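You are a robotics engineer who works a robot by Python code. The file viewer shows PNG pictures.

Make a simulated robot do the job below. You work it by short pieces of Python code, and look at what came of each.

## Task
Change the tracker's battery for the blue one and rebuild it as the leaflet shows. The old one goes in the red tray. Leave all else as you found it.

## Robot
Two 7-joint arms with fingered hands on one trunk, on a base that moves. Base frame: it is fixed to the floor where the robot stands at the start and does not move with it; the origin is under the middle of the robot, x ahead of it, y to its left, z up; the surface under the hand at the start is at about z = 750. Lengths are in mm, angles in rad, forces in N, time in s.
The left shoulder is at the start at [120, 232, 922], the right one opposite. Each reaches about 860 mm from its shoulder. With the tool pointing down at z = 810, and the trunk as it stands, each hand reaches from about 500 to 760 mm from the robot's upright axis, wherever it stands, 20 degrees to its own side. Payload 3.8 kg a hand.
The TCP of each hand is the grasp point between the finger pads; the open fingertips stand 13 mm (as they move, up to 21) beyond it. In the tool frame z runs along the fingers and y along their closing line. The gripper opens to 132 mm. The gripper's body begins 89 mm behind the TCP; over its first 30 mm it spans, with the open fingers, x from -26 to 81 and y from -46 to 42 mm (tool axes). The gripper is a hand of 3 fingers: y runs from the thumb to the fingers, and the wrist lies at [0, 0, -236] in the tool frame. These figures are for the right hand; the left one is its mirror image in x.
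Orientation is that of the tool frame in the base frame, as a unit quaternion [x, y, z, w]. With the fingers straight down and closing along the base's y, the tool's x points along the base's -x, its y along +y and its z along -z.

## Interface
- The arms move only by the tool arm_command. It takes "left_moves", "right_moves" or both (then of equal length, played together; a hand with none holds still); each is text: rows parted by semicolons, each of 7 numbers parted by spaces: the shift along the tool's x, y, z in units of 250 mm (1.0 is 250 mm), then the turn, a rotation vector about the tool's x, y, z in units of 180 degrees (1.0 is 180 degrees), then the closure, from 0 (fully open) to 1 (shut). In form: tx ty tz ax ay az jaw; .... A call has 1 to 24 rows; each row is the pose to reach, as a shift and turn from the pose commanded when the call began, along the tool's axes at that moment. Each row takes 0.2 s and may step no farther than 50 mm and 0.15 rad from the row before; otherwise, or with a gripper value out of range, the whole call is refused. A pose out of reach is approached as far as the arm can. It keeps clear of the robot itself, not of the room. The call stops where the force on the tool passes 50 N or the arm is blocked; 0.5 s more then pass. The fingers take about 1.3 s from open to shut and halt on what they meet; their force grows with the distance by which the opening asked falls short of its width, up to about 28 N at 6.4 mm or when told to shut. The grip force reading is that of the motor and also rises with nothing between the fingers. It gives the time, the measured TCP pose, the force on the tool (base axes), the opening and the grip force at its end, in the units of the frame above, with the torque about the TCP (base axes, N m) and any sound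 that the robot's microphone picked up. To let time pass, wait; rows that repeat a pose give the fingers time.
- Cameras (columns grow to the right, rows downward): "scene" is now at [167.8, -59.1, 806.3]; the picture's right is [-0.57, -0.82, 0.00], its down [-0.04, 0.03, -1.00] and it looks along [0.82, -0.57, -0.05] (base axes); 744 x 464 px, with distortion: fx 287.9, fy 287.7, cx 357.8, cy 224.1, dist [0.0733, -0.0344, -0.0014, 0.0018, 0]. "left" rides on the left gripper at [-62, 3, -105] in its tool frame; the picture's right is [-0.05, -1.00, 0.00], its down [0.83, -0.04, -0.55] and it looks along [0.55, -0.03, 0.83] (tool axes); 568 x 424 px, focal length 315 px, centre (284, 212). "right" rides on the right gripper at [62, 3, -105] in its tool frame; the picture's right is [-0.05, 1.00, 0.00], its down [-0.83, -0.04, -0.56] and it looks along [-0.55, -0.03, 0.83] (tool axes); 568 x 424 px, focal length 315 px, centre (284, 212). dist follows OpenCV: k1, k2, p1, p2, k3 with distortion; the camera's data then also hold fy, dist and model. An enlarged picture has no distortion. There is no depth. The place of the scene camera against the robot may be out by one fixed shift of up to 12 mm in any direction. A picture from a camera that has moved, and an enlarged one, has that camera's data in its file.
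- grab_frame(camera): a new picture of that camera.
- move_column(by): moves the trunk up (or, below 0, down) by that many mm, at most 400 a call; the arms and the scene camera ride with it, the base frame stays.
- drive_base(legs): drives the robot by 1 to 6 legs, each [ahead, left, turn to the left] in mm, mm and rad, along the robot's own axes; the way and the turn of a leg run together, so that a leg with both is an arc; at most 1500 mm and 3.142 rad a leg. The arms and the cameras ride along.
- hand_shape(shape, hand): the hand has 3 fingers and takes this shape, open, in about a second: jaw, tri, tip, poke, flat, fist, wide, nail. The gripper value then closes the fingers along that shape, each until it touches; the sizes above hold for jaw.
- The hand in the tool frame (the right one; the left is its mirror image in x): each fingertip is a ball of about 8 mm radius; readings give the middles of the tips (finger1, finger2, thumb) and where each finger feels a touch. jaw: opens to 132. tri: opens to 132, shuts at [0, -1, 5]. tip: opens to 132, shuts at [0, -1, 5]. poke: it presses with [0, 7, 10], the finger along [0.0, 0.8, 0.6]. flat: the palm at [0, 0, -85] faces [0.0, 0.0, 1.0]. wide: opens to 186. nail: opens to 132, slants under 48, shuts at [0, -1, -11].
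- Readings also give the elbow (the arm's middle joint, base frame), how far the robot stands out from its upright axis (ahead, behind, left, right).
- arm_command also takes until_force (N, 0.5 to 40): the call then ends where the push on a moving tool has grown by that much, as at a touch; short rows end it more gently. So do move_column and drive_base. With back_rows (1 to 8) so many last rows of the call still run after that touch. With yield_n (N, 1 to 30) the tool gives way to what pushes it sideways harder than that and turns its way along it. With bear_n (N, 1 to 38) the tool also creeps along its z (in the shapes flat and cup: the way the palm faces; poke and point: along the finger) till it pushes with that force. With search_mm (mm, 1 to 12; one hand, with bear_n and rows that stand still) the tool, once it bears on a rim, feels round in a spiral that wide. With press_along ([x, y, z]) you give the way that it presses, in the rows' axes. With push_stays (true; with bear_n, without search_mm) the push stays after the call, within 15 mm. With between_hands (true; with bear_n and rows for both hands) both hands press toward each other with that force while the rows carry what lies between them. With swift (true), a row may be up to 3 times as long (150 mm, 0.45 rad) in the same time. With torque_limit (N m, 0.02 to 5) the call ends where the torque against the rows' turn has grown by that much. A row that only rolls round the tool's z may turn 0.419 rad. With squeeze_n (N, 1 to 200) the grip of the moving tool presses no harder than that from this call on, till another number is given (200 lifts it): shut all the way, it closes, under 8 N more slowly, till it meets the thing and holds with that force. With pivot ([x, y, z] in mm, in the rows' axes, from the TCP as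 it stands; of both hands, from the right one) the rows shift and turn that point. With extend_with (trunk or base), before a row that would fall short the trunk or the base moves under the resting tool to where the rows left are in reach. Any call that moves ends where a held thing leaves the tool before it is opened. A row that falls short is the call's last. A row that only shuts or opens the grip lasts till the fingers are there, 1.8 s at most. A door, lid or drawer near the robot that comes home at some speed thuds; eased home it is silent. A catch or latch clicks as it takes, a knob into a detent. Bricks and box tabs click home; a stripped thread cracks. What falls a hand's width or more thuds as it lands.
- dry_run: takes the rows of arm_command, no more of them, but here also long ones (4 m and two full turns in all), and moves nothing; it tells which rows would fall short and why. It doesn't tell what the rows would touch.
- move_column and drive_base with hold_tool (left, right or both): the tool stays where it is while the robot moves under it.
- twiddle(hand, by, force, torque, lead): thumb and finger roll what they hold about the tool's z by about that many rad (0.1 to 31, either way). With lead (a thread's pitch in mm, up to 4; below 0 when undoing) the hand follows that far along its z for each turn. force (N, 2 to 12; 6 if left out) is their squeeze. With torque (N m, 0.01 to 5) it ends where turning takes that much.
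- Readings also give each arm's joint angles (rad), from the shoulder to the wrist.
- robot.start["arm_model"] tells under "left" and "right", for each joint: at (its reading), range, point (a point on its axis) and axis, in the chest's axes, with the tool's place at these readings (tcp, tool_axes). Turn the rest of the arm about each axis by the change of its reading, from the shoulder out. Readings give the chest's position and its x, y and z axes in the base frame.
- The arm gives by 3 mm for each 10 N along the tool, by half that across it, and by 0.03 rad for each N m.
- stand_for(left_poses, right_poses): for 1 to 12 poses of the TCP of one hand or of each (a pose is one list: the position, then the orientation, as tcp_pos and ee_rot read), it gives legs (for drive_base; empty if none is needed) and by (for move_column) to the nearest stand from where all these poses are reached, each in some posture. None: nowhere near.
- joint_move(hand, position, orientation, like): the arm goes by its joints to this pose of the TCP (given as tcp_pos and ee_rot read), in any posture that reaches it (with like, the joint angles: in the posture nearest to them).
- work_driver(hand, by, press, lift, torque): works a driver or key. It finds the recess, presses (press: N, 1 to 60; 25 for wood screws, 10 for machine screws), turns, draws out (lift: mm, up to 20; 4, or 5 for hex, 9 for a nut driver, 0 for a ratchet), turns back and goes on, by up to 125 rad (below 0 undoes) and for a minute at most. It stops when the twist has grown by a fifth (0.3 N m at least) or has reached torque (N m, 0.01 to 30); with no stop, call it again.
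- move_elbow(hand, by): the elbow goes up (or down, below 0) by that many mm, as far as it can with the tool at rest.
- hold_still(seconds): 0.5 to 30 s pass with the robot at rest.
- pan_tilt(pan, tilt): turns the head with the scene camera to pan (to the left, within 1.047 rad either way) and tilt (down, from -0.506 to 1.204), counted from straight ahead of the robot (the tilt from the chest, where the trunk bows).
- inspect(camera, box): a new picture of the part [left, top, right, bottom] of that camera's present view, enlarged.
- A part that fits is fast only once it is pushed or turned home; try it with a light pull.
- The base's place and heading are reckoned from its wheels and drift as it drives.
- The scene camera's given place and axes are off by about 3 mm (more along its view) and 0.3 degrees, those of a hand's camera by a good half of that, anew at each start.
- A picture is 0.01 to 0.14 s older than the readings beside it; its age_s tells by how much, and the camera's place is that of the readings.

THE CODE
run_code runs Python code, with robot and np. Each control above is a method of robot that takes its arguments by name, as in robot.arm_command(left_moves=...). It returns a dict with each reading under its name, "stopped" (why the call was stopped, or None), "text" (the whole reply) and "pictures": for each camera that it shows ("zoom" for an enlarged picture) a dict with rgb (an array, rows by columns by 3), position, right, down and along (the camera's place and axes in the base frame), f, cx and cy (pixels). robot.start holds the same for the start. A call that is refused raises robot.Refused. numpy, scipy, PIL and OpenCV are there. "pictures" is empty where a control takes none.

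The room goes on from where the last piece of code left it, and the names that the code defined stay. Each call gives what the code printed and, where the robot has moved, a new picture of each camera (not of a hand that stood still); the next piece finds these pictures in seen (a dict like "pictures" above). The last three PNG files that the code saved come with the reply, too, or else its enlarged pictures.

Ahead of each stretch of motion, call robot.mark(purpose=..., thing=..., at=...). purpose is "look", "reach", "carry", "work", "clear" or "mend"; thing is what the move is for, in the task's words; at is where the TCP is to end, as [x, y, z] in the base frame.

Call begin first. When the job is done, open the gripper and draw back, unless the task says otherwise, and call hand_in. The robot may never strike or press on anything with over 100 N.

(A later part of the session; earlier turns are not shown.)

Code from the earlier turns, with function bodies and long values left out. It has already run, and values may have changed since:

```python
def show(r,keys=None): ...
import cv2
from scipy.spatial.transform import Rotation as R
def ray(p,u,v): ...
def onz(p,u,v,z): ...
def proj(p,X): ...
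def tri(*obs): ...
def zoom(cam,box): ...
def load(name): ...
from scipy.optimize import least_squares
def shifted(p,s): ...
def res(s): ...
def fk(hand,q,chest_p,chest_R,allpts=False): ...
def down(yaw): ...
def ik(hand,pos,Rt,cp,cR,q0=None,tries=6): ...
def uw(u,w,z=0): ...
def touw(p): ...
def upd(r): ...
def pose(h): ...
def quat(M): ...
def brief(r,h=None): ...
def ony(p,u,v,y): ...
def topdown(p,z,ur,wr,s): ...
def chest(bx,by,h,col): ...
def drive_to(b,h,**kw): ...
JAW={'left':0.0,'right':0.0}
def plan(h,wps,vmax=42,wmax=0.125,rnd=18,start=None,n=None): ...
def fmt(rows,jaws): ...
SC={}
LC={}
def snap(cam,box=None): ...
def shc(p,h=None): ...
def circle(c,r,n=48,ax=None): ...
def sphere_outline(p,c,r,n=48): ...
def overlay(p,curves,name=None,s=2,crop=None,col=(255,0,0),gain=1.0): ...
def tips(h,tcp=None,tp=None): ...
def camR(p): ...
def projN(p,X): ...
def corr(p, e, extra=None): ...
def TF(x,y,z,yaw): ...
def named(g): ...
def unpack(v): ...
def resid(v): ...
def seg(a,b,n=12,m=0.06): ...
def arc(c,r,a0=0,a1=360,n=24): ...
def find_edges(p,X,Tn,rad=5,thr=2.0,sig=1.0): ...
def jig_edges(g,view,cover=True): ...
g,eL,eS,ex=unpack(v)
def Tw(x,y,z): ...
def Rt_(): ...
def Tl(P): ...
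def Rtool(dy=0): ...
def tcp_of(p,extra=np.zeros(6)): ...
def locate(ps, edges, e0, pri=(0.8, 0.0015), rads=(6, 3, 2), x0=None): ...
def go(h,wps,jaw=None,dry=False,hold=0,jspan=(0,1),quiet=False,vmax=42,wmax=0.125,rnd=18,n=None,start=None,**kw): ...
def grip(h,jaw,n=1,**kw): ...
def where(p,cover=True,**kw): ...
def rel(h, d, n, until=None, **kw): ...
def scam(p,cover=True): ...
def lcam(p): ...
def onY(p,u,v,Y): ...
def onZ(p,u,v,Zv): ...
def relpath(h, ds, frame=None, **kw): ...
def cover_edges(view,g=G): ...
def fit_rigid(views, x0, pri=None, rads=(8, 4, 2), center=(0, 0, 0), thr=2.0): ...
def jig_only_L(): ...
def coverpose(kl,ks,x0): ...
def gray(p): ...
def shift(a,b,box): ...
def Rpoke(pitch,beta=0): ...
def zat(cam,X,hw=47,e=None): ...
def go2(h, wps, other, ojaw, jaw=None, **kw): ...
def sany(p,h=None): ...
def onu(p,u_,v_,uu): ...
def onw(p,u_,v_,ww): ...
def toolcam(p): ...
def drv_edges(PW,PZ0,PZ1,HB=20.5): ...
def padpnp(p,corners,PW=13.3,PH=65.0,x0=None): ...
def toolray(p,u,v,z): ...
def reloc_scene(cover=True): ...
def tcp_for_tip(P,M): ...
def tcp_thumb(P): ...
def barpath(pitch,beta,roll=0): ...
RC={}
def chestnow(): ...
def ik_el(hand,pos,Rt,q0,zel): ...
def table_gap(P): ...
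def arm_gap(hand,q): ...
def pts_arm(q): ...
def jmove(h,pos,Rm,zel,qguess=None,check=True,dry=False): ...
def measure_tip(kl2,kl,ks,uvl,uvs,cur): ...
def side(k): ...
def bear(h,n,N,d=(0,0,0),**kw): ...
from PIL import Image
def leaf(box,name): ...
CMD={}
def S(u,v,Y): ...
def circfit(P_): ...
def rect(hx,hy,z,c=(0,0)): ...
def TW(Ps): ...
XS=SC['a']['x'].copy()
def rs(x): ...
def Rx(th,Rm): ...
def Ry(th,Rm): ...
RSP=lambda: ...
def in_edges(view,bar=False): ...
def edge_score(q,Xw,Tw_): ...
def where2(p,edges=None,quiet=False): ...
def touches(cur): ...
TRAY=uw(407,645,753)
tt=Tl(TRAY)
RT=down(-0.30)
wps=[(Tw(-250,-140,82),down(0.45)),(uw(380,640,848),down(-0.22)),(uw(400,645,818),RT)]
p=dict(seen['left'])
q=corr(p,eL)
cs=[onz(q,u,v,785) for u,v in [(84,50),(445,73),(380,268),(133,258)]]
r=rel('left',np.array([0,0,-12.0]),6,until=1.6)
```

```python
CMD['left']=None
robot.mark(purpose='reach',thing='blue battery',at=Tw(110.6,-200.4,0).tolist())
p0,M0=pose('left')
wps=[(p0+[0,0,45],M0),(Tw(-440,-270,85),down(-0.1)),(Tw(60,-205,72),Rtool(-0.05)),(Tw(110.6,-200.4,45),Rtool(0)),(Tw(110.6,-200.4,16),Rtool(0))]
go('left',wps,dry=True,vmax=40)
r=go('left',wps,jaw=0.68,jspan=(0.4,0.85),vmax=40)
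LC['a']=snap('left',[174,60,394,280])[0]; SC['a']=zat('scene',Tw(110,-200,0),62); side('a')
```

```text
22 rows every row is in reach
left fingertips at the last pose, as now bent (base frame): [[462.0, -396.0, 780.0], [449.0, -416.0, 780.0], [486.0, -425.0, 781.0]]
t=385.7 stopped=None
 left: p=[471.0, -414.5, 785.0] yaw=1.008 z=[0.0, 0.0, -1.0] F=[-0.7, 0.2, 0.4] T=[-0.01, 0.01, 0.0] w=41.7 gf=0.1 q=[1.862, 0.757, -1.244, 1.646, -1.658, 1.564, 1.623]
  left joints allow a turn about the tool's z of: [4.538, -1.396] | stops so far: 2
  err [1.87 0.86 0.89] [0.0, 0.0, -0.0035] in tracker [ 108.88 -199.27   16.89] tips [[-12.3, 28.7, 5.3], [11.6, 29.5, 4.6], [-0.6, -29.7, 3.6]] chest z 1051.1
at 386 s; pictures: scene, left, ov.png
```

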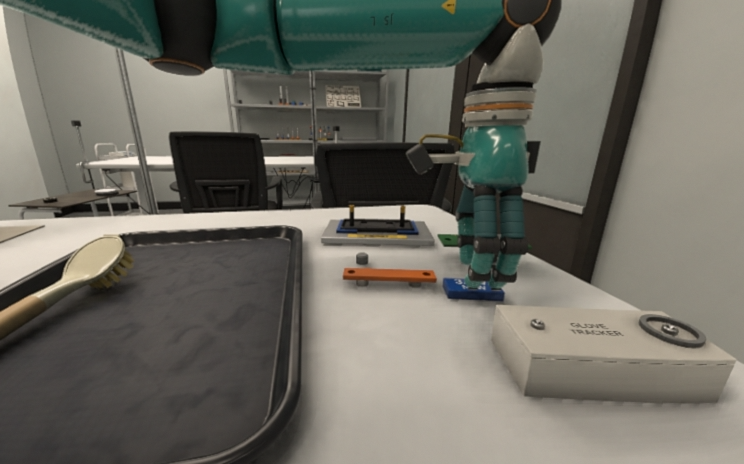

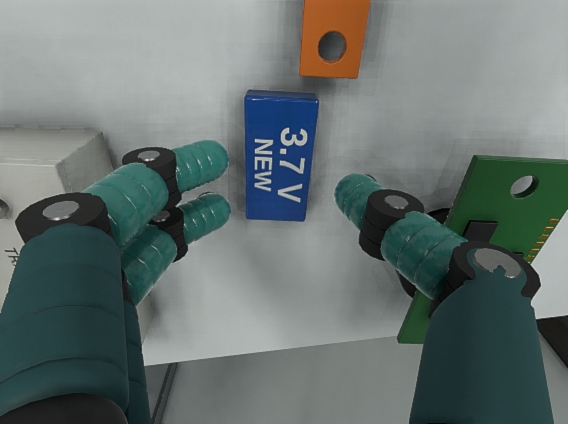

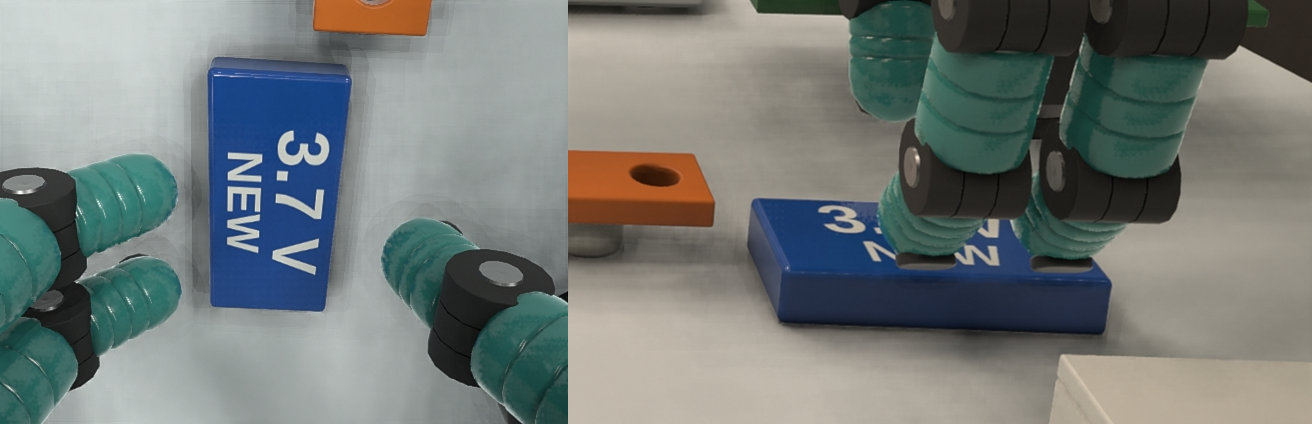

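```python
HF=np.diag([1.,-1,-1])   # hand frame: like the tracker's axes when the tool is at Rtool(0)
def fit_hand(p,edges,x0,pri=(3,3,3,.02,.02,.05),rads=(14,7,3,2),show=None,green=False):
    q=toolcam(p); q.pop('_f',None); q['green_ok']=green; X,Tn=edges; x=np.array(x0,float); x00=x.copy(); pri=np.array(pri)
    def W(x,X): return (X@R.from_rotvec(x[3:]).as_matrix().T+x[:3])@HF
    for rad in rads:
        m,nv,ok=find_edges(q,W(x,X),Tn@R.from_rotvec(x[3:]).as_matrix().T@HF,rad)
        def rs(x):
            e=((projN(q,W(x,X))-m)*nv).sum(1)[ok]/max(0.6,rad/4); return np.r_[np.sign(e)*np.sqrt(np.log1p(e*e))*0.6,(x-x00)/pri]
        f=least_squares(rs,x,x_scale=np.r_[[1]*3,[0.01]*3]); x=f.x
    print('in hand',np.round(x[:3],2).tolist(),np.round(x[3:],4).tolist(),'n',int(ok.sum()),'of',len(ok),'rms',round(float(np.sqrt(np.mean(f.fun[:-6]**2))/0.6),2))
    if show: overlay(q,[w for w in W(x,X)],show,s=2)
    return x
def EJ(E): return np.vstack([e[0] for e in E]),np.vstack([e[1] for e in E])
def bat_edges(hx=29.3,hy=14.75,h=11.3):
    # origin: middle of the top face; outline as the left camera sees it
    k=0.45
    return EJ([seg((-hx,-hy,-k),(hx,-hy,-k),16),seg((-hx,hy,-k),(hx,hy,-k),16),seg((hx-0.2,-hy,-0.3),(hx-0.2,hy,-0.3),10,.1),seg((-hx,-hy,-h+0.5),(-hx,hy,-h+0.5),10,.1)])
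xb=fit_hand(LC['a'],bat_edges(),[1,-1,-20.5,0,0,0],pri=(4,4,4,.002,.002,.05),show='ov.png')
xz=fit_hand(LC['Z'],bat_edges(),[0,0,-2.5,0,0,0],pri=(4,4,4,.02,.02,.05))
```

```text
in hand [-1.18, -1.38, -22.25] [0.0, -0.0004, -0.0057] n 52 of 52 rms 0.91
in hand [-1.37, 0.24, -4.67] [-0.0082, -0.0268, -0.0123] n 43 of 52 rms 0.64
at 386 s; pictures: ov.png
```

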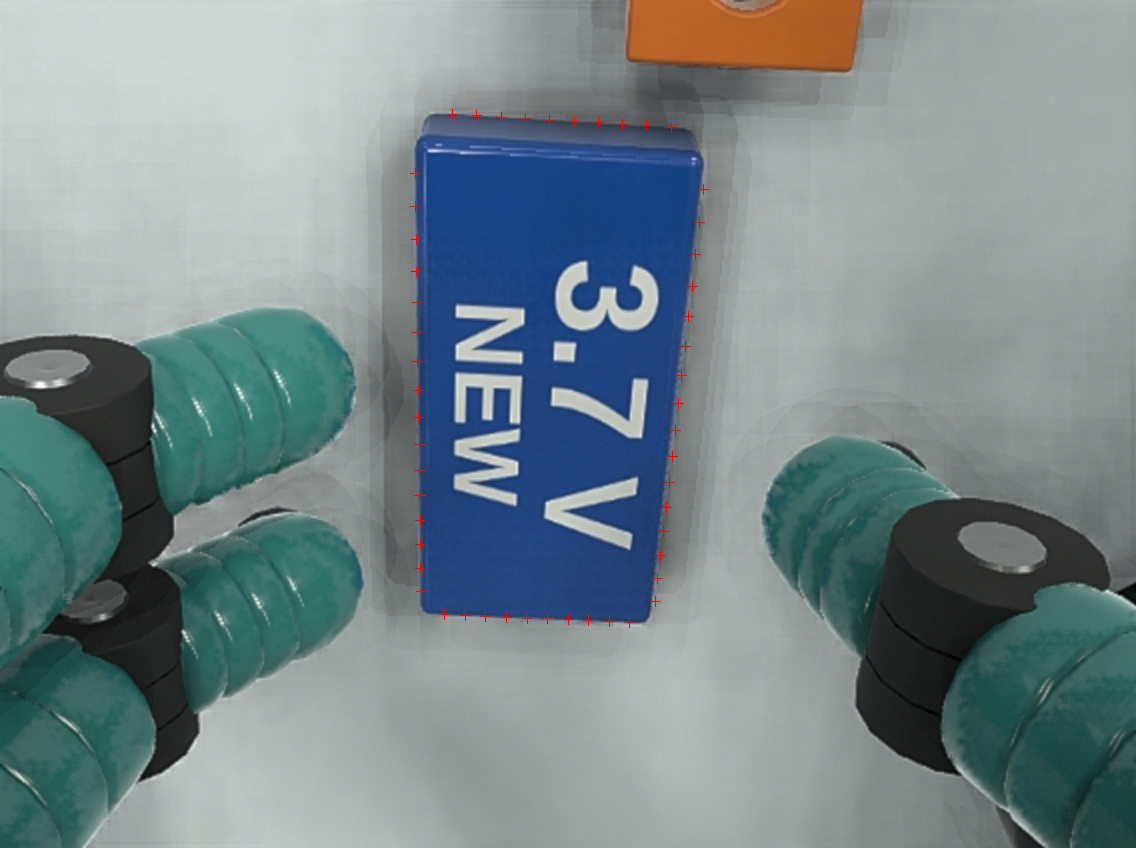

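```python
for hy in (14.6,14.45,14.3,14.15):
    print(hy); xb=fit_hand(LC['a'],bat_edges(hy=hy),[0,-1,-21,0,0,0],pri=(4,4,4,.002,.002,.05)); xz=fit_hand(LC['Z'],bat_edges(hy=hy),[0,0,-3,0,0,0],pri=(4,4,4,.004,.004,.05))
qs=corr(SC['a'],eS,XS); print('nails',onY(qs,926-568,269,-233),onY(qs,1061-568,272,-233),'bat front',onY(qs,782-568,321,-215),onY(qs,1106-568,335,-215),onY(qs,782-568,274,-215))
p=zat('scene',Tw(0,0,10),25); SC['pk']=p; Image.fromarray(np.clip(cv2.resize(p['rgb'],None,fx=2,fy=2,interpolation=cv2.INTER_CUBIC)*2.2,0,255).astype('u1')).save('ov.png')
```

```text
14.6
in hand [-1.14, -1.58, -22.36] [-0.0, -0.0005, -0.007] n 52 of 52 rms 0.58
in hand [-1.51, 0.23, -3.81] [-0.0004, -0.0021, -0.009] n 43 of 52 rms 0.63
14.45
in hand [-1.27, -1.59, -21.98] [0.0, 0.0002, -0.0066] n 52 of 52 rms 0.29
in hand [-1.59, 0.25, -3.54] [-0.0002, 0.0012, -0.0082] n 43 of 52 rms 0.5
14.3
in hand [-1.39, -1.62, -21.63] [0.0001, 0.0006, -0.005] n 52 of 52 rms 0.7
in hand [-1.62, 0.32, -3.43] [-0.0003, 0.0022, -0.0103] n 43 of 52 rms 0.78
14.15
in hand [-1.31, -1.85, -21.88] [0.0001, 0.0003, -0.0045] n 49 of 52 rms 0.86
in hand [-1.56, 0.58, -3.65] [-0.0004, -0.0002, -0.0096] n 40 of 52 rms 0.64
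nails [  95.6  -233.     10.14] [ 118.05 -233.     10.38] bat front [  77.61 -215.    -11.49] [ 136.04 -215.    -12.16] [  76.72 -215.     -1.77]
at 386 s; pictures: ov.png
```

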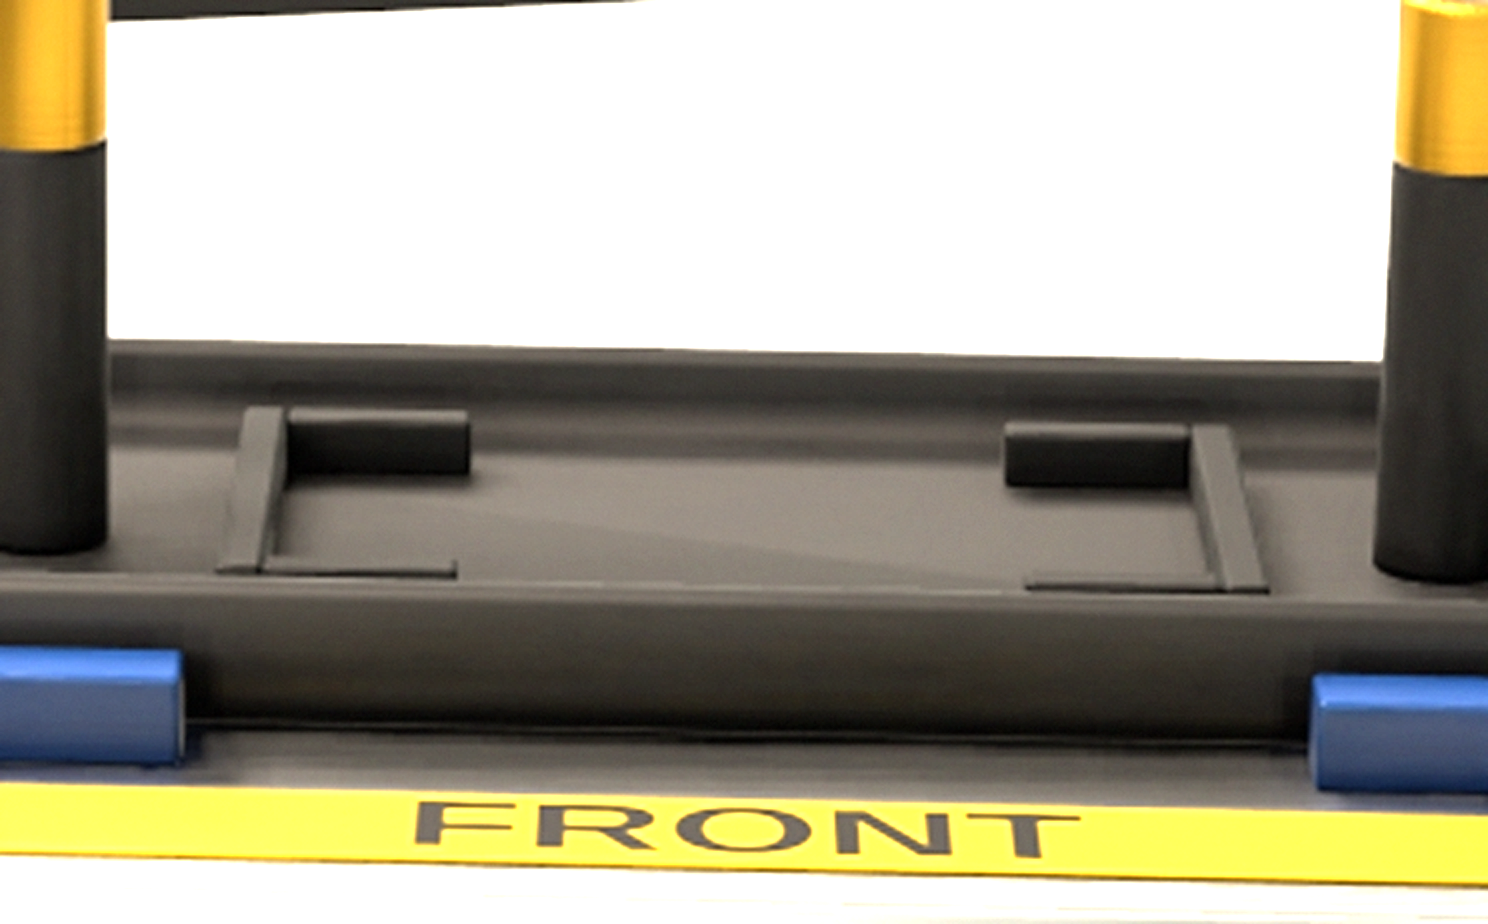

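```python
r=relpath('left',[(-0.6,-1.2,-6),(-0.9,-1.8,-12),(-0.9,-1.8,-16.5),(-0.9,-1.8,-18.2)])
LC['b']=snap('left',[174,70,394,290])[0]; xb=fit_hand(LC['b'],bat_edges(hy=14.45),[0,0,-3.7,0,0,0],pri=(4,4,4,.002,.002,.05),show='ov.png')
```

```text
t=386.8 stopped=None
 left: p=[469.4, -413.1, 767.0] yaw=1.008 z=[0.0, -0.004, -1.0] F=[-0.8, -0.6, 0.1] T=[0.0, 0.03, 0.0] w=41.7 gf=0.1 q=[1.834, 0.75, -1.26, 1.646, -1.686, 1.538, 1.625]
  left joints allow a turn about the tool's z of: [4.538, -1.396] | stops so far: 2
  in tracker [ 108.54 -201.37   -1.11]
in hand [-1.24, 0.12, -4.16] [-0.0, 0.0004, -0.0059] n 52 of 52 rms 0.42
at 387 s; pictures: scene, left, ov.png
```

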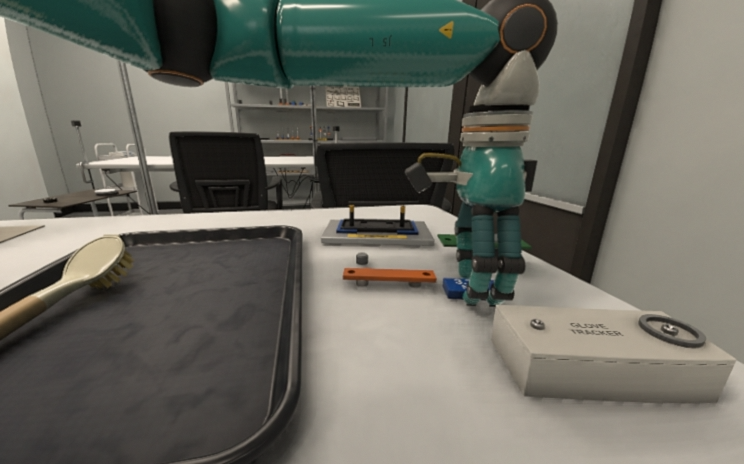

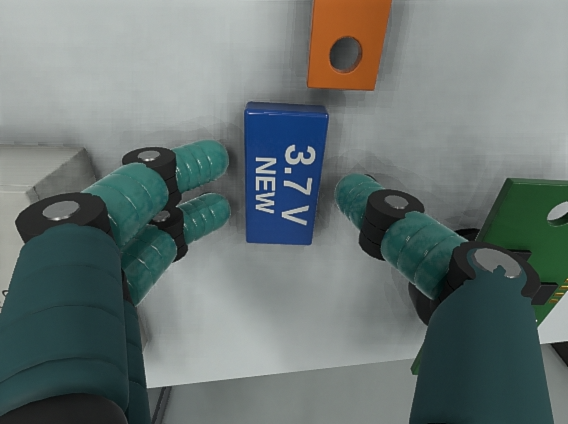

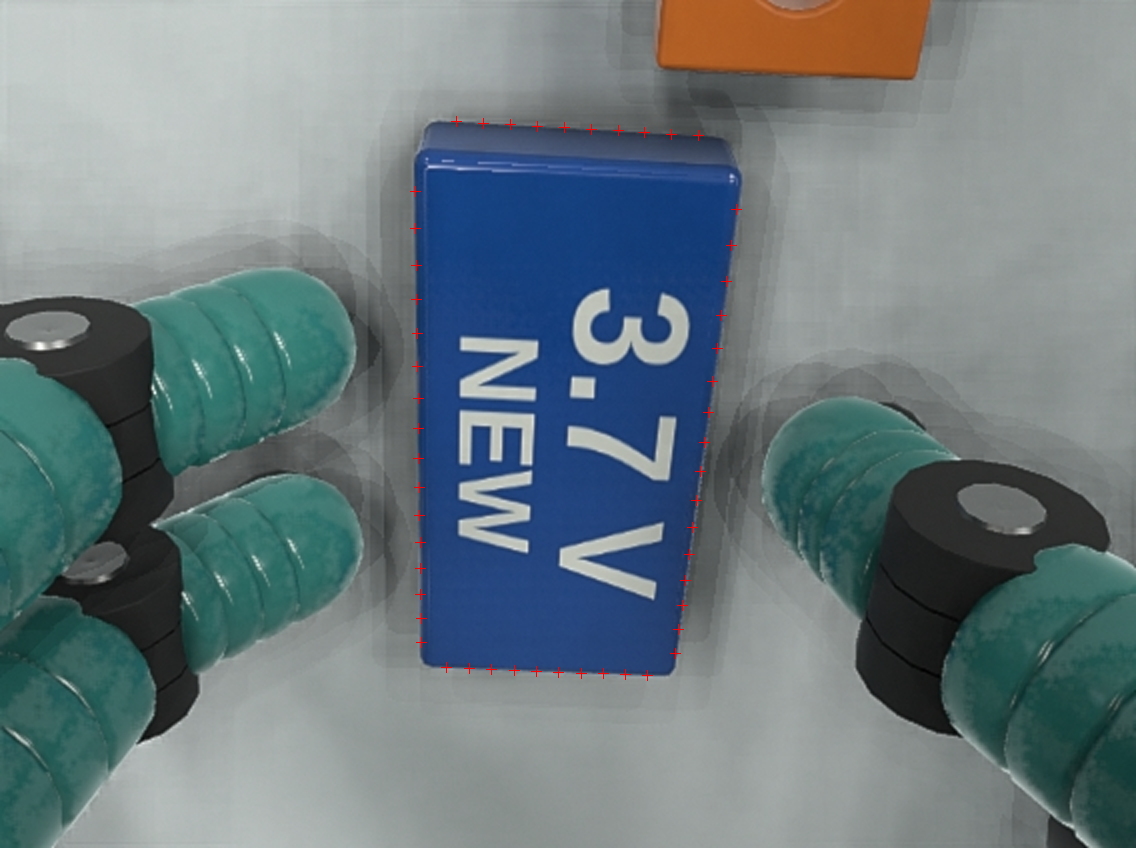

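```python
def step_grip(h,d,jaw,**kw):
    M=(CMD.get(h) or pose(h))[1]; row=np.r_[M.T@Rt_()@np.array(d,float),0,0,0]
    r=upd(robot.arm_command(**{h+'_moves':fmt([row,row],[JAW[h],jaw])},**kw)); JAW[h]=jaw
    if CMD.get(h) and r['stopped'] is None: CMD[h]=(CMD[h][0]+Rt_()@np.array(d,float),CMD[h][1])
    else: CMD[h]=None
    brief(r,h); print('  tips',r[h+'_fingertips'],'F',np.round(np.array(r[h+'_wrist_force'])@Rt_(),1)); return r
r=step_grip('left',(0,0,-0.5),0.96,squeeze_n=7)
LC['b']=snap('left',[174,70,394,290])[0]; xb=fit_hand(LC['b'],bat_edges(hy=14.45),[-1,0,-3.7,0,0,0],pri=(4,4,4,.01,.01,.05))
if r['left_grip_width']>25 and xb[2]>-4.6:
    robot.mark(purpose='carry',thing='blue battery',at=Tw(1,0,22).tolist())
    p0,M0=pose('left')
    wps=[(p0+[0,0,42],M0),(Tw(70,-140,72),Rtool(0)),(Tw(3,-12,74),Rtool(0)),(Tw(1.2,0,60),Rtool(0)),(Tw(1.2,0,34),Rtool(0))]
    r=go('left',wps,vmax=30)
    LC['a']=snap('left',[150,0,450,320])[0]; cur=where2(LC['a'])
    LC['b']=snap('left',[174,70,394,290])[0]; xb=fit_hand(LC['b'],bat_edges(hy=14.45),[-1,0,-3.7,0,0,0],pri=(4,4,4,.01,.01,.05))
    SC['a']=zat('scene',Tw(0,0,20),40); side('a')
```

```text
t=388.1 stopped=None
 left: p=[469.4, -412.9, 766.7] yaw=1.008 z=[0.001, -0.002, -1.0] F=[0.2, 0.0, -0.2] T=[0.0, 0.01, 0.01] w=26.2 gf=7.1 q=[1.834, 0.75, -1.26, 1.648, -1.688, 1.538, 1.627]
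  left_touch: [[-10.7, 13.5, 5.1], [12.1, 14.5, 5.0], [0.0, -16.2, 4.9]] | left joints allow a turn about the tool's z of: [4.538, -1.396] | stops so far: 2
  tips [[-12.3, 20.1, 5.1], [12.1, 20.9, 4.3], [0.0, -22.3, 3.5]] F [-0.1  0.2 -0.2]
in hand [-1.1, 0.63, -3.61] [-0.0036, 0.0038, -0.013] n 42 of 52 rms 0.44
t=391.2 stopped=None
 left: p=[698.5, -429.1, 802.0] yaw=1.006 z=[0.0, 0.0, -1.0] F=[0.3, -0.1, -0.9] T=[0.02, -0.04, -0.01] w=26.2 gf=7.5 q=[1.88, 0.831, -1.204, 0.965, -1.627, 1.571, 0.876]
  left_touch: [[-11.0, 14.6, 4.5], [11.4, 13.5, 5.0], [-0.6, -16.1, 5.7]] | left joints allow a turn about the tool's z of: [3.84, -2.094] | stops so far: 2
  err [ 1.46 -0.1  -0.11] [0.0, 0.0, -0.0053] in tracker [ 0.51  1.29 33.89] tips [[-12.3, 20.1, 5.1], [12.1, 20.9, 4.3], [0.0, -22.3, 3.5]] chest z 1051.1
PnP tcp [ 1.54  1.54 36.75] rot [0.0018, -0.0012, -0.0042] | cam-read [ 0.81  0.59 34.82] | read [ 0.51  1.29 33.89] | n 86 score 65 rms 0.79
in hand [-1.28, 0.7, -2.86] [-0.0025, 0.0128, -0.011] n 42 of 52 rms 0.67
at 391 s; pictures: scene, left, ov.png
```

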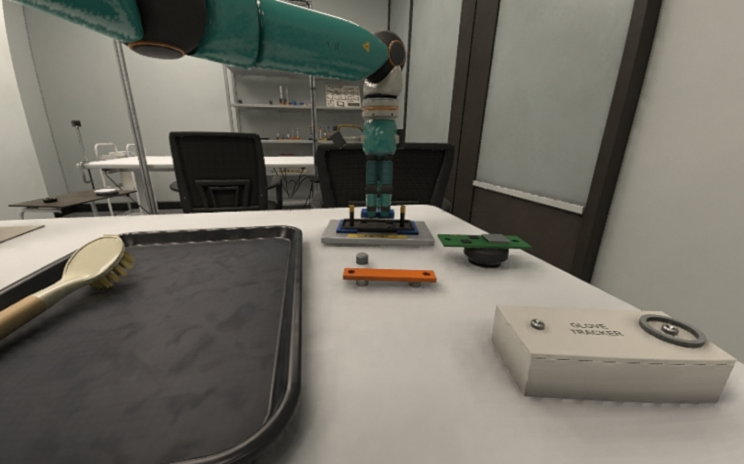

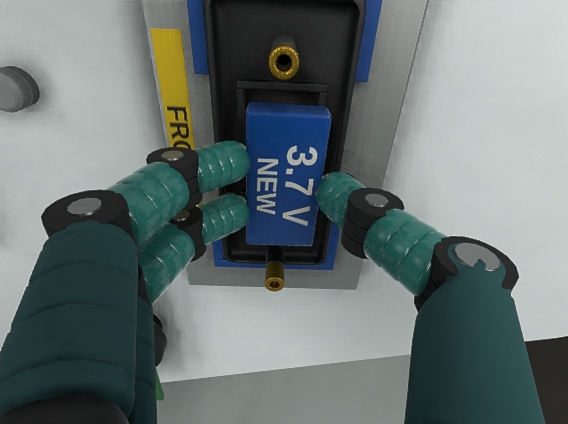

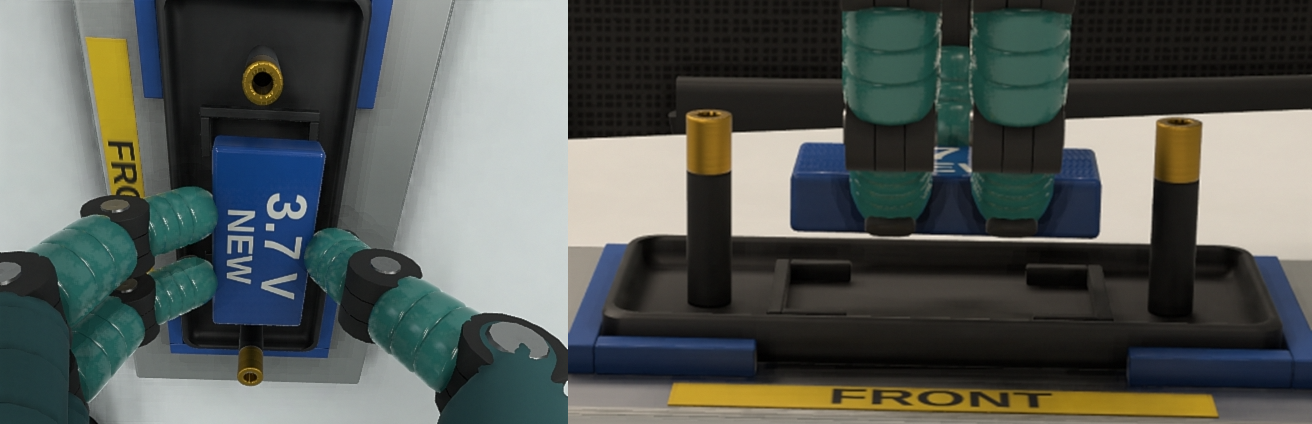

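```python
p=snap('left',[220,25,350,125])[0]; p['x']=LC['a']['x']; LC['pk']=p; ql=lcam(p)
overlay(ql,[TW(rect(29.85,15.0,7.8)),TW(rect(32.4,17.6,7.8)),TW(circle((-45.45,0,41.4),4.4))],'ov.png',s=2.2,gain=2.2)
qs=scam(SC['a'],cover=False)
overlay(qs,[TW(rect(29.85,15.0,7.8)),TW(rect(32.4,17.6,7.8)),TW(circle((-45.45,0,41.4),4.4)),TW(circle((45.45,0,41.4),4.4))],'ov2.png',s=2,gain=2.0)
```

```text
scene fit [0.07 0.1  0.07] 86 0.83
at 391 s; pictures: ov.png, ov2.png
```

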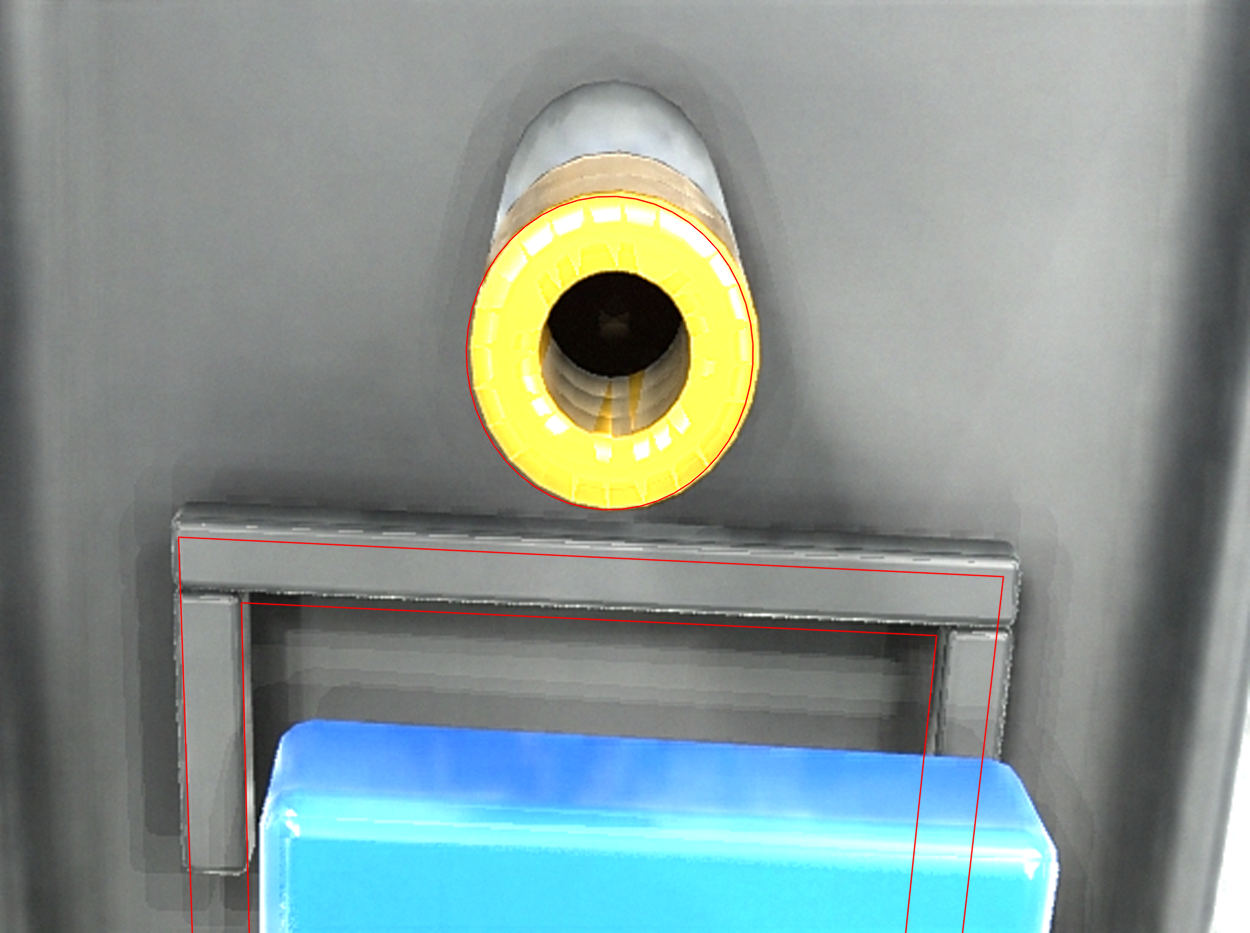

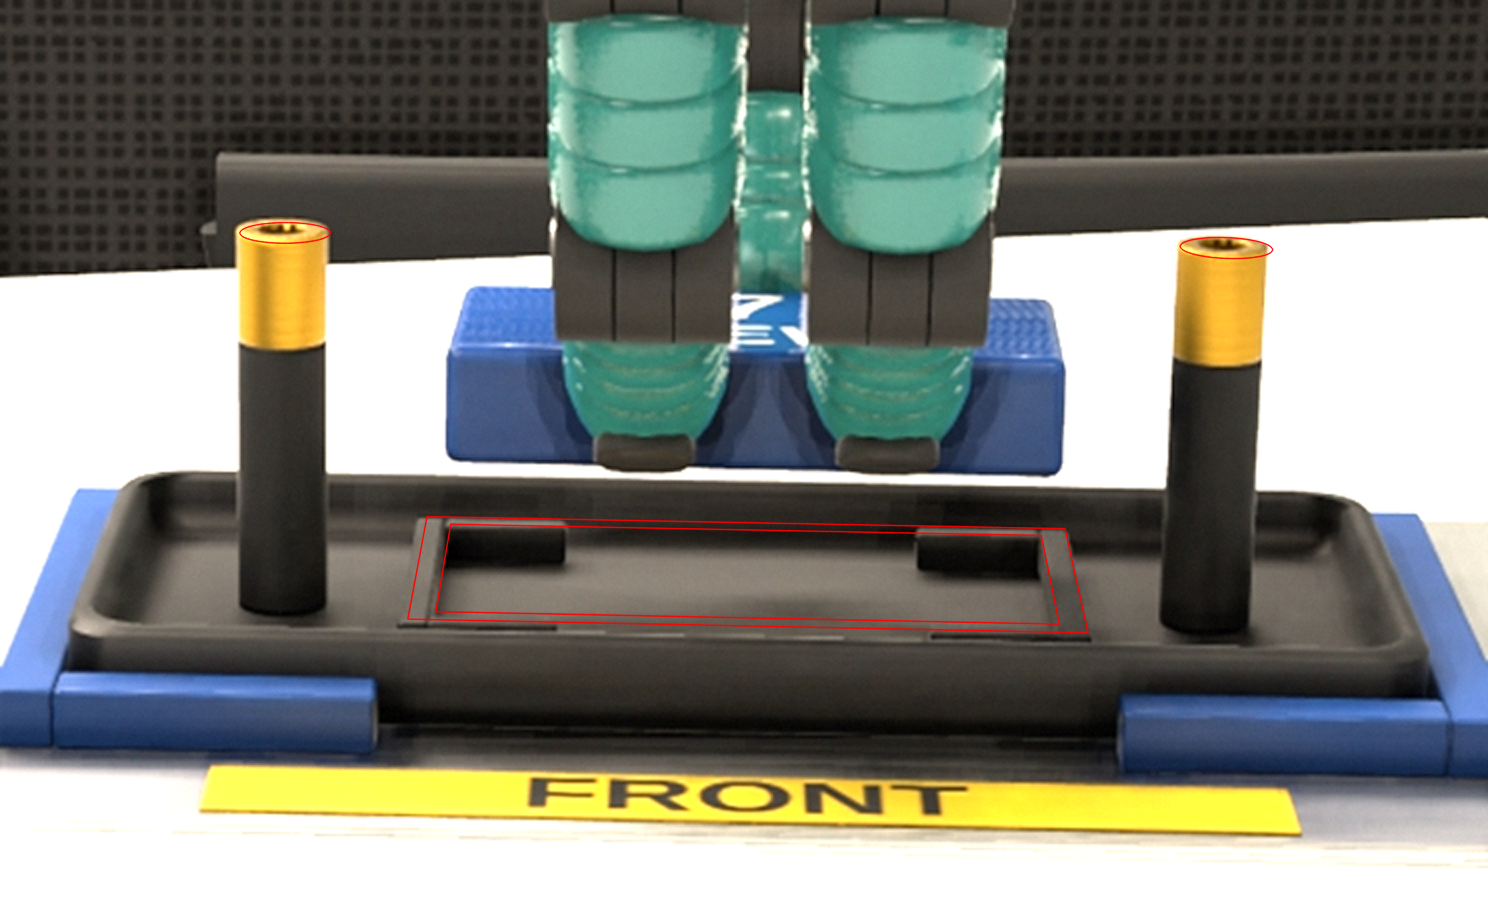

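```python
def rot_step(h,d,rv,n=3,**kw):
    # shift d and turn rv, both in tracker axes, from the commanded pose
    p0,M0=CMD.get(h) or pose(h); Fm=Rt_()
    w=np.linspace(0,1,n+1)[1:]; 
    rows=[np.r_[M0.T@Fm@(np.array(d,float)*np.array([min(1,1.5*t),min(1,1.5*t),t])),M0.T@Fm@np.array(rv,float)*min(1,1.5*t)] for t in w]
    r=upd(robot.arm_command(**{h+'_moves':fmt(rows,[JAW[h]]*n)},**kw))
    CMD[h]=(p0+Fm@np.array(d,float),R.from_rotvec(Fm@np.array(rv,float)).as_matrix()@M0) if r['stopped'] is None else None
    brief(r,h); print('  in tracker',Tl(pose(h)[0]),'F',np.round(np.array(r[h+'_wrist_force'])@Rt_(),1)); return r
def batS(hx=29.3,hy=14.45,h=11.3):
    return EJ([seg((-hx,-hy+.5,-h),(-hx,-hy+.5,0),6,.2),seg((hx,-hy+.5,-h),(hx,-hy+.5,0),6,.2),seg((-hx,-hy,-h+.2),(-19,-hy,-h+.2),4,.2),seg((21,-hy,-h+.2),(hx,-hy,-h+.2),4,.2),seg((-hx,hy-.3,0),(-20,hy-.3,0),4,.2),seg((23,hy-.3,0),(hx,hy-.3,0),3,.2)])
def meas_bat(z0):
    LC['a']=snap('left',[150,0,450,320])[0]; cur=where2(LC['a'])
    p=snap('left',[174,70,394,290])[0]; p['x']=LC['a']['x']; LC['b']=p
    SC['a']=zat('scene',Tw(0,0,18),40); x,n_,rms=locate([SC['a']],in_edges('S'),eS,pri=(1.0,0.001),rads=(8,4,2)); SC['a']['x']=x; qs=corr(SC['a'],eS,x)
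    t=Tl(cur[0])
    x,W=fit_rigid([(lcam(p),bat_edges(hy=14.45)),(qs,batS())],[t[0]-1.2,t[1]+0.65,t[2]-3.4,0,0,-0.01],pri=[2,2,2,.01,.02,.03],rads=(8,4,2))
    return x,cur
x,cur=meas_bat(33)
r=rot_step('left',(-0.2-x[0],0.1-x[1],20.6-x[2]),(0,0,-x[5]),n=4)
x,cur=meas_bat(20); side('a')
```

```text
PnP tcp [ 1.53  1.54 36.74] rot [0.0018, -0.001, -0.0041] | cam-read [ 0.81  0.59 34.82] | read [ 0.51  1.29 33.89] | n 87 score 66 rms 0.78
fit [0.56, 2.44, 32.8] [-0.0039, -0.0003, -0.0195] n [41, 27] rms 1.02
t=392.4 stopped=None
 left: p=[697.7, -425.8, 790.8] yaw=1.031 z=[-0.002, -0.001, -1.0] F=[0.5, -0.4, -0.5] T=[0.01, 0.0, 0.01] w=26.2 gf=7.3 q=[1.859, 0.836, -1.206, 0.99, -1.634, 1.55, 0.911]
  left_touch: [[-10.8, 14.0, 4.5], [12.4, 14.4, 4.4], [-0.4, -16.4, 5.1]] | left joints allow a turn about the tool's z of: [3.84, -2.094] | stops so far: 2
  in tracker [-1.86 -1.14 22.69] F [ 0.1  0.6 -0.5]
PnP tcp [ 0.58 -1.45 24.88] rot [0.0036, -0.0006, 0.0189] | cam-read [-1.24 -1.91 22.28] | read [-1.86 -1.14 22.69] | n 88 score 69 rms 0.74
fit [-0.55, -0.55, 21.06] [-0.0142, -0.0129, 0.0043] n [42, 22] rms 0.87
at 392 s; pictures: scene, left, ov.png
```

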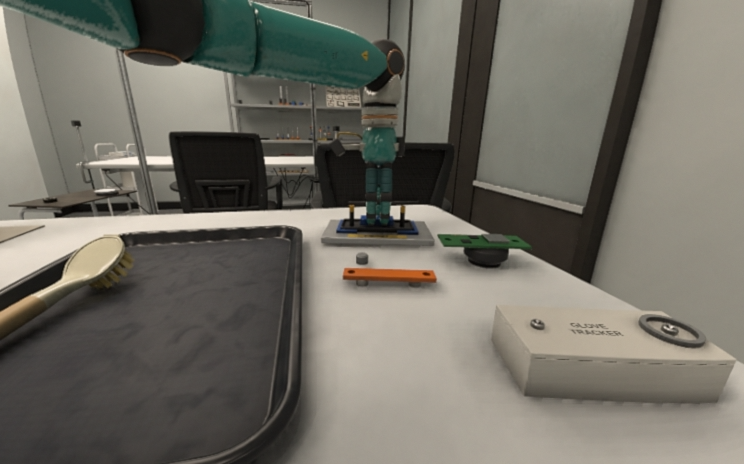

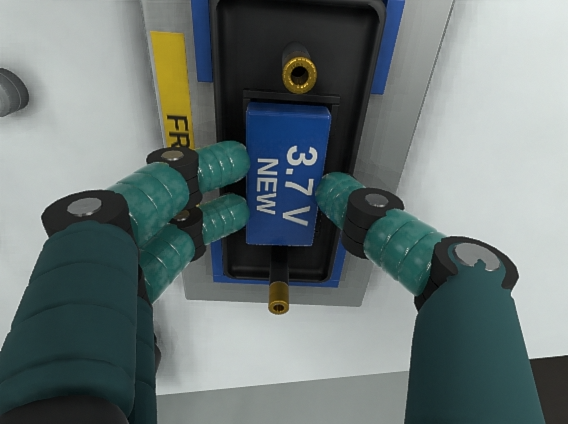

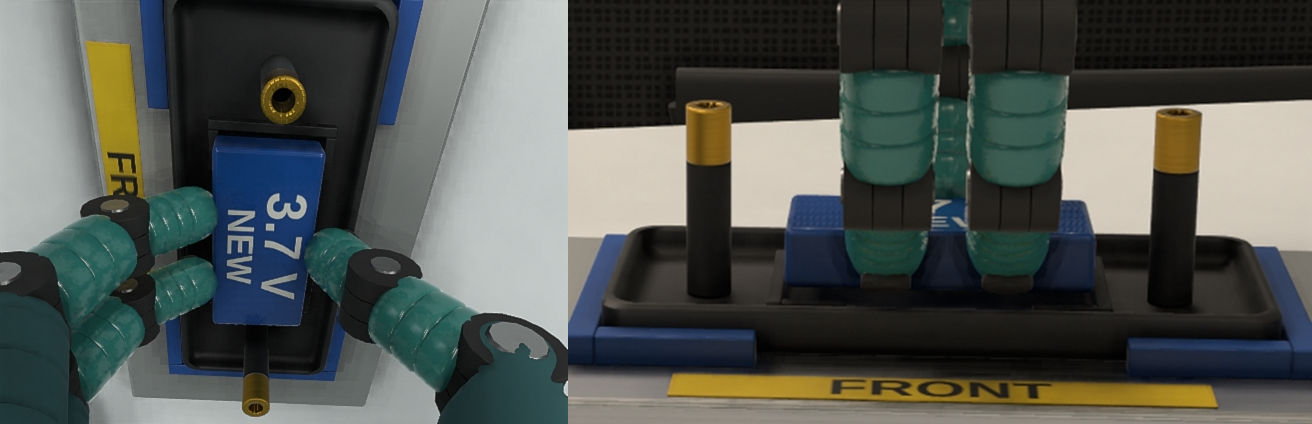

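```python
r=relpath('left',[(0.35,0.6,-0.8),(0.35,0.6,-1.6),(0.35,0.6,-2.6),(0.35,0.6,-3.6),(0.35,0.6,-4.6),(0.35,0.6,-5.6),(0.35,0.6,-6.6)],until_force=2.5)
x,cur=meas_bat(17); print(touches(cur))
LC['c']=snap('left',[220,55,350,155])[0]; RC['a']=zat('right',Tw(10,0,12),30)
Image.fromarray(np.clip(np.hstack([LC['c']['rgb'],np.rot90(RC['a']['rgb'],-1)[60:484],SC['a']['rgb'][:424]])*1.5,0,255).astype('u1')).save('ov.png')
```

```text
t=394.0 stopped=None
 left: p=[697.5, -428.7, 785.9] yaw=1.031 z=[-0.001, -0.003, -1.0] F=[-0.3, 0.5, 1.1] T=[0.01, -0.05, 0.0] w=26.1 gf=6.6 q=[1.852, 0.829, -1.208, 0.981, -1.637, 1.541, 0.908]
  left_touch: [[-11.8, 15.0, 6.3], [11.8, 15.4, 5.0], [0.9, -18.0, 7.0]] | left joints allow a turn about the tool's z of: [3.84, -2.094] | stops so far: 2
  in tracker [ 0.7   0.23 17.79]
PnP tcp [ 1.1  -0.67 20.05] rot [0.0022, -0.002, 0.0181] | cam-read [ 0.15 -1.13 18.07] | read [ 0.7   0.23 17.79] | n 74 score 64 rms 0.6
fit [-0.1, -0.01, 16.88] [-0.0039, 0.002, 0.0065] n [42, 17] rms 0.84
[array([-10.41, -15.86,  13.69]), array([ 13.19, -15.84,  15.04]), array([ 1.69, 17.36, 13.09])]
at 394 s; pictures: scene, left, ov.png
```

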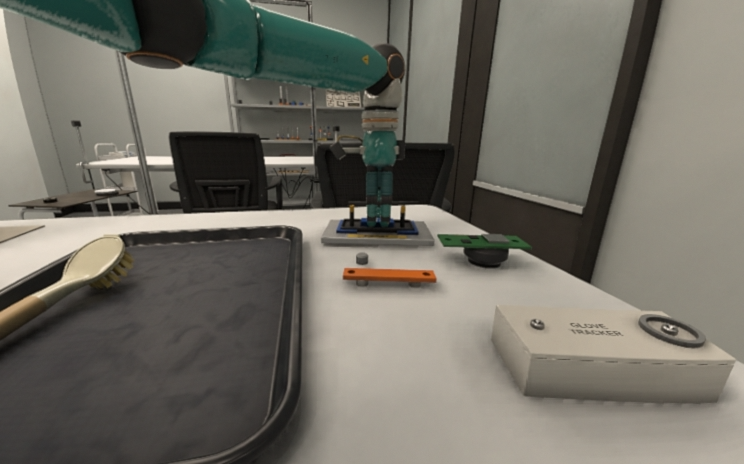

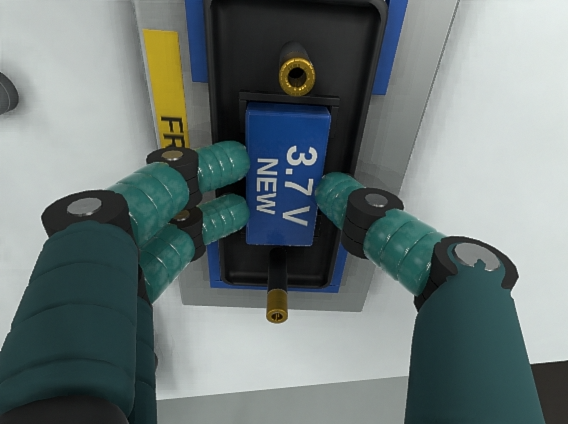

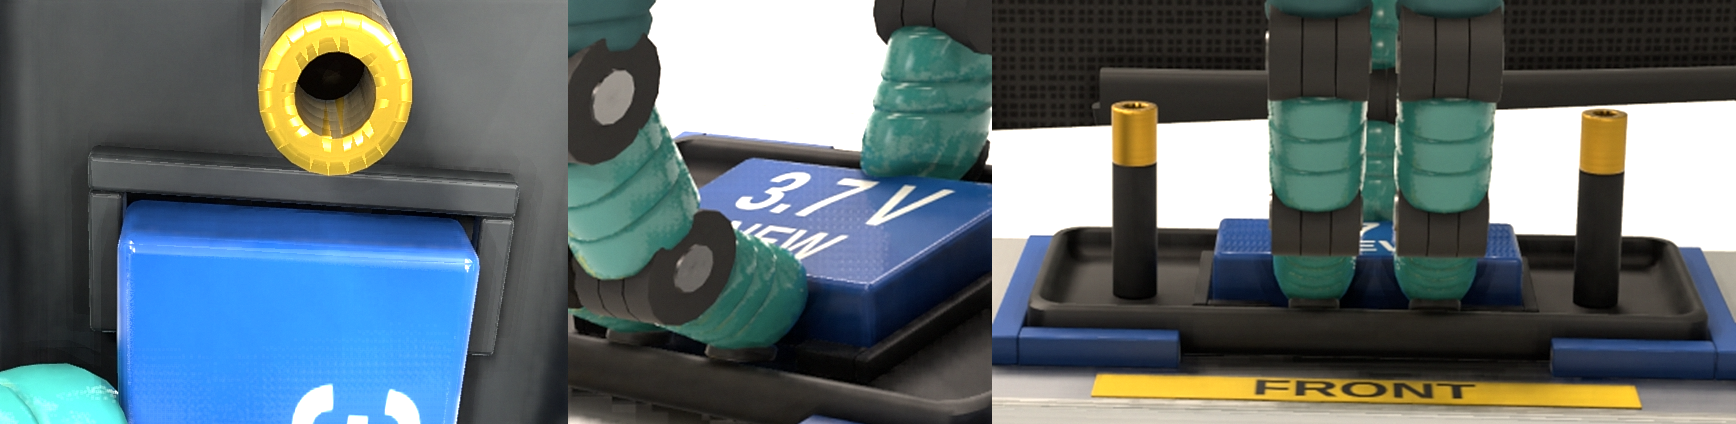

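```python
robot.mark(purpose='clear',thing='blue battery',at=Tw(0,0,45).tolist())
r=grip('left',0.775)
CMD['left']=None
r=rel('left',np.array([0,0,24.0]),4)
LC['a']=snap('left',[150,0,450,320])[0]; cur=where2(LC['a'])
SC['a']=zat('scene',Tw(0,0,18),40); x,n_,rms=locate([SC['a']],in_edges('S'),eS,pri=(1.0,0.001),rads=(8,4,2)); qs=corr(SC['a'],eS,x)
p=snap('left',[174,50,394,270])[0]; p['x']=LC['a']['x']
E=EJ([seg((-29.3,-14.45,-.45),(29.3,-14.45,-.45),16),seg((-29.3,14.45,-.45),(29.3,14.45,-.45),16),seg((29.1,-14.45,-0.3),(29.1,14.45,-0.3),10,.1)])
ES=EJ([seg((-29.3,-14,-7),(-29.3,-14,0),6,.2),seg((29.3,-14,-7),(29.3,-14,0),6,.2),seg((-29.3,14.1,0),(29.3,14.1,0),20)])
x,W=fit_rigid([(lcam(p),E),(qs,ES)],[0,0,15.5,0,0,0],pri=[2,2,2,.05,.05,.03],rads=(8,4,2))
side('a')
```

```text
t=394.7 stopped=None
 left: p=[695.8, -427.7, 786.4] yaw=1.027 z=[0.001, -0.002, -1.0] F=[-0.7, 0.4, 2.3] T=[-0.02, 0.02, -0.02] w=28.6 gf=0.1 q=[1.854, 0.829, -1.208, 0.979, -1.635, 1.543, 0.906]
  left_touch: [[-11.9, 21.1, 9.6], [12.0, 22.0, 10.4], [3.4, -22.7, 9.8]] | left joints allow a turn about the tool's z of: [3.84, -2.094] | stops so far: 2
  tips [[-12.6, 20.9, 5.2], [12.2, 22.0, 4.6], [-0.1, -22.9, 4.3]]
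t=395.9 stopped=None
 left: p=[696.1, -427.7, 809.3] yaw=1.028 z=[-0.001, -0.003, -1.0] F=[0.4, -0.1, 0.0] T=[-0.03, 0.02, -0.01] w=29.8 gf=0.1 q=[1.883, 0.843, -1.199, 0.99, -1.625, 1.58, 0.913]
  left joints allow a turn about the tool's z of: [3.84, -2.094] | stops so far: 2
  in tracker [ 0.6  -1.49 41.19]
PnP tcp [ 0.94 -1.03 41.92] rot [0.0029, -0.0015, 0.0192] | cam-read [-0.66 -2.01 39.24] | read [ 0.6  -1.49 41.19] | n 85 score 75 rms 0.55
fit [0.35, -0.21, 15.41] [-0.0112, 0.0002, -0.0011] n [41, 31] rms 0.91
at 396 s; pictures: scene, left, ov.png
```

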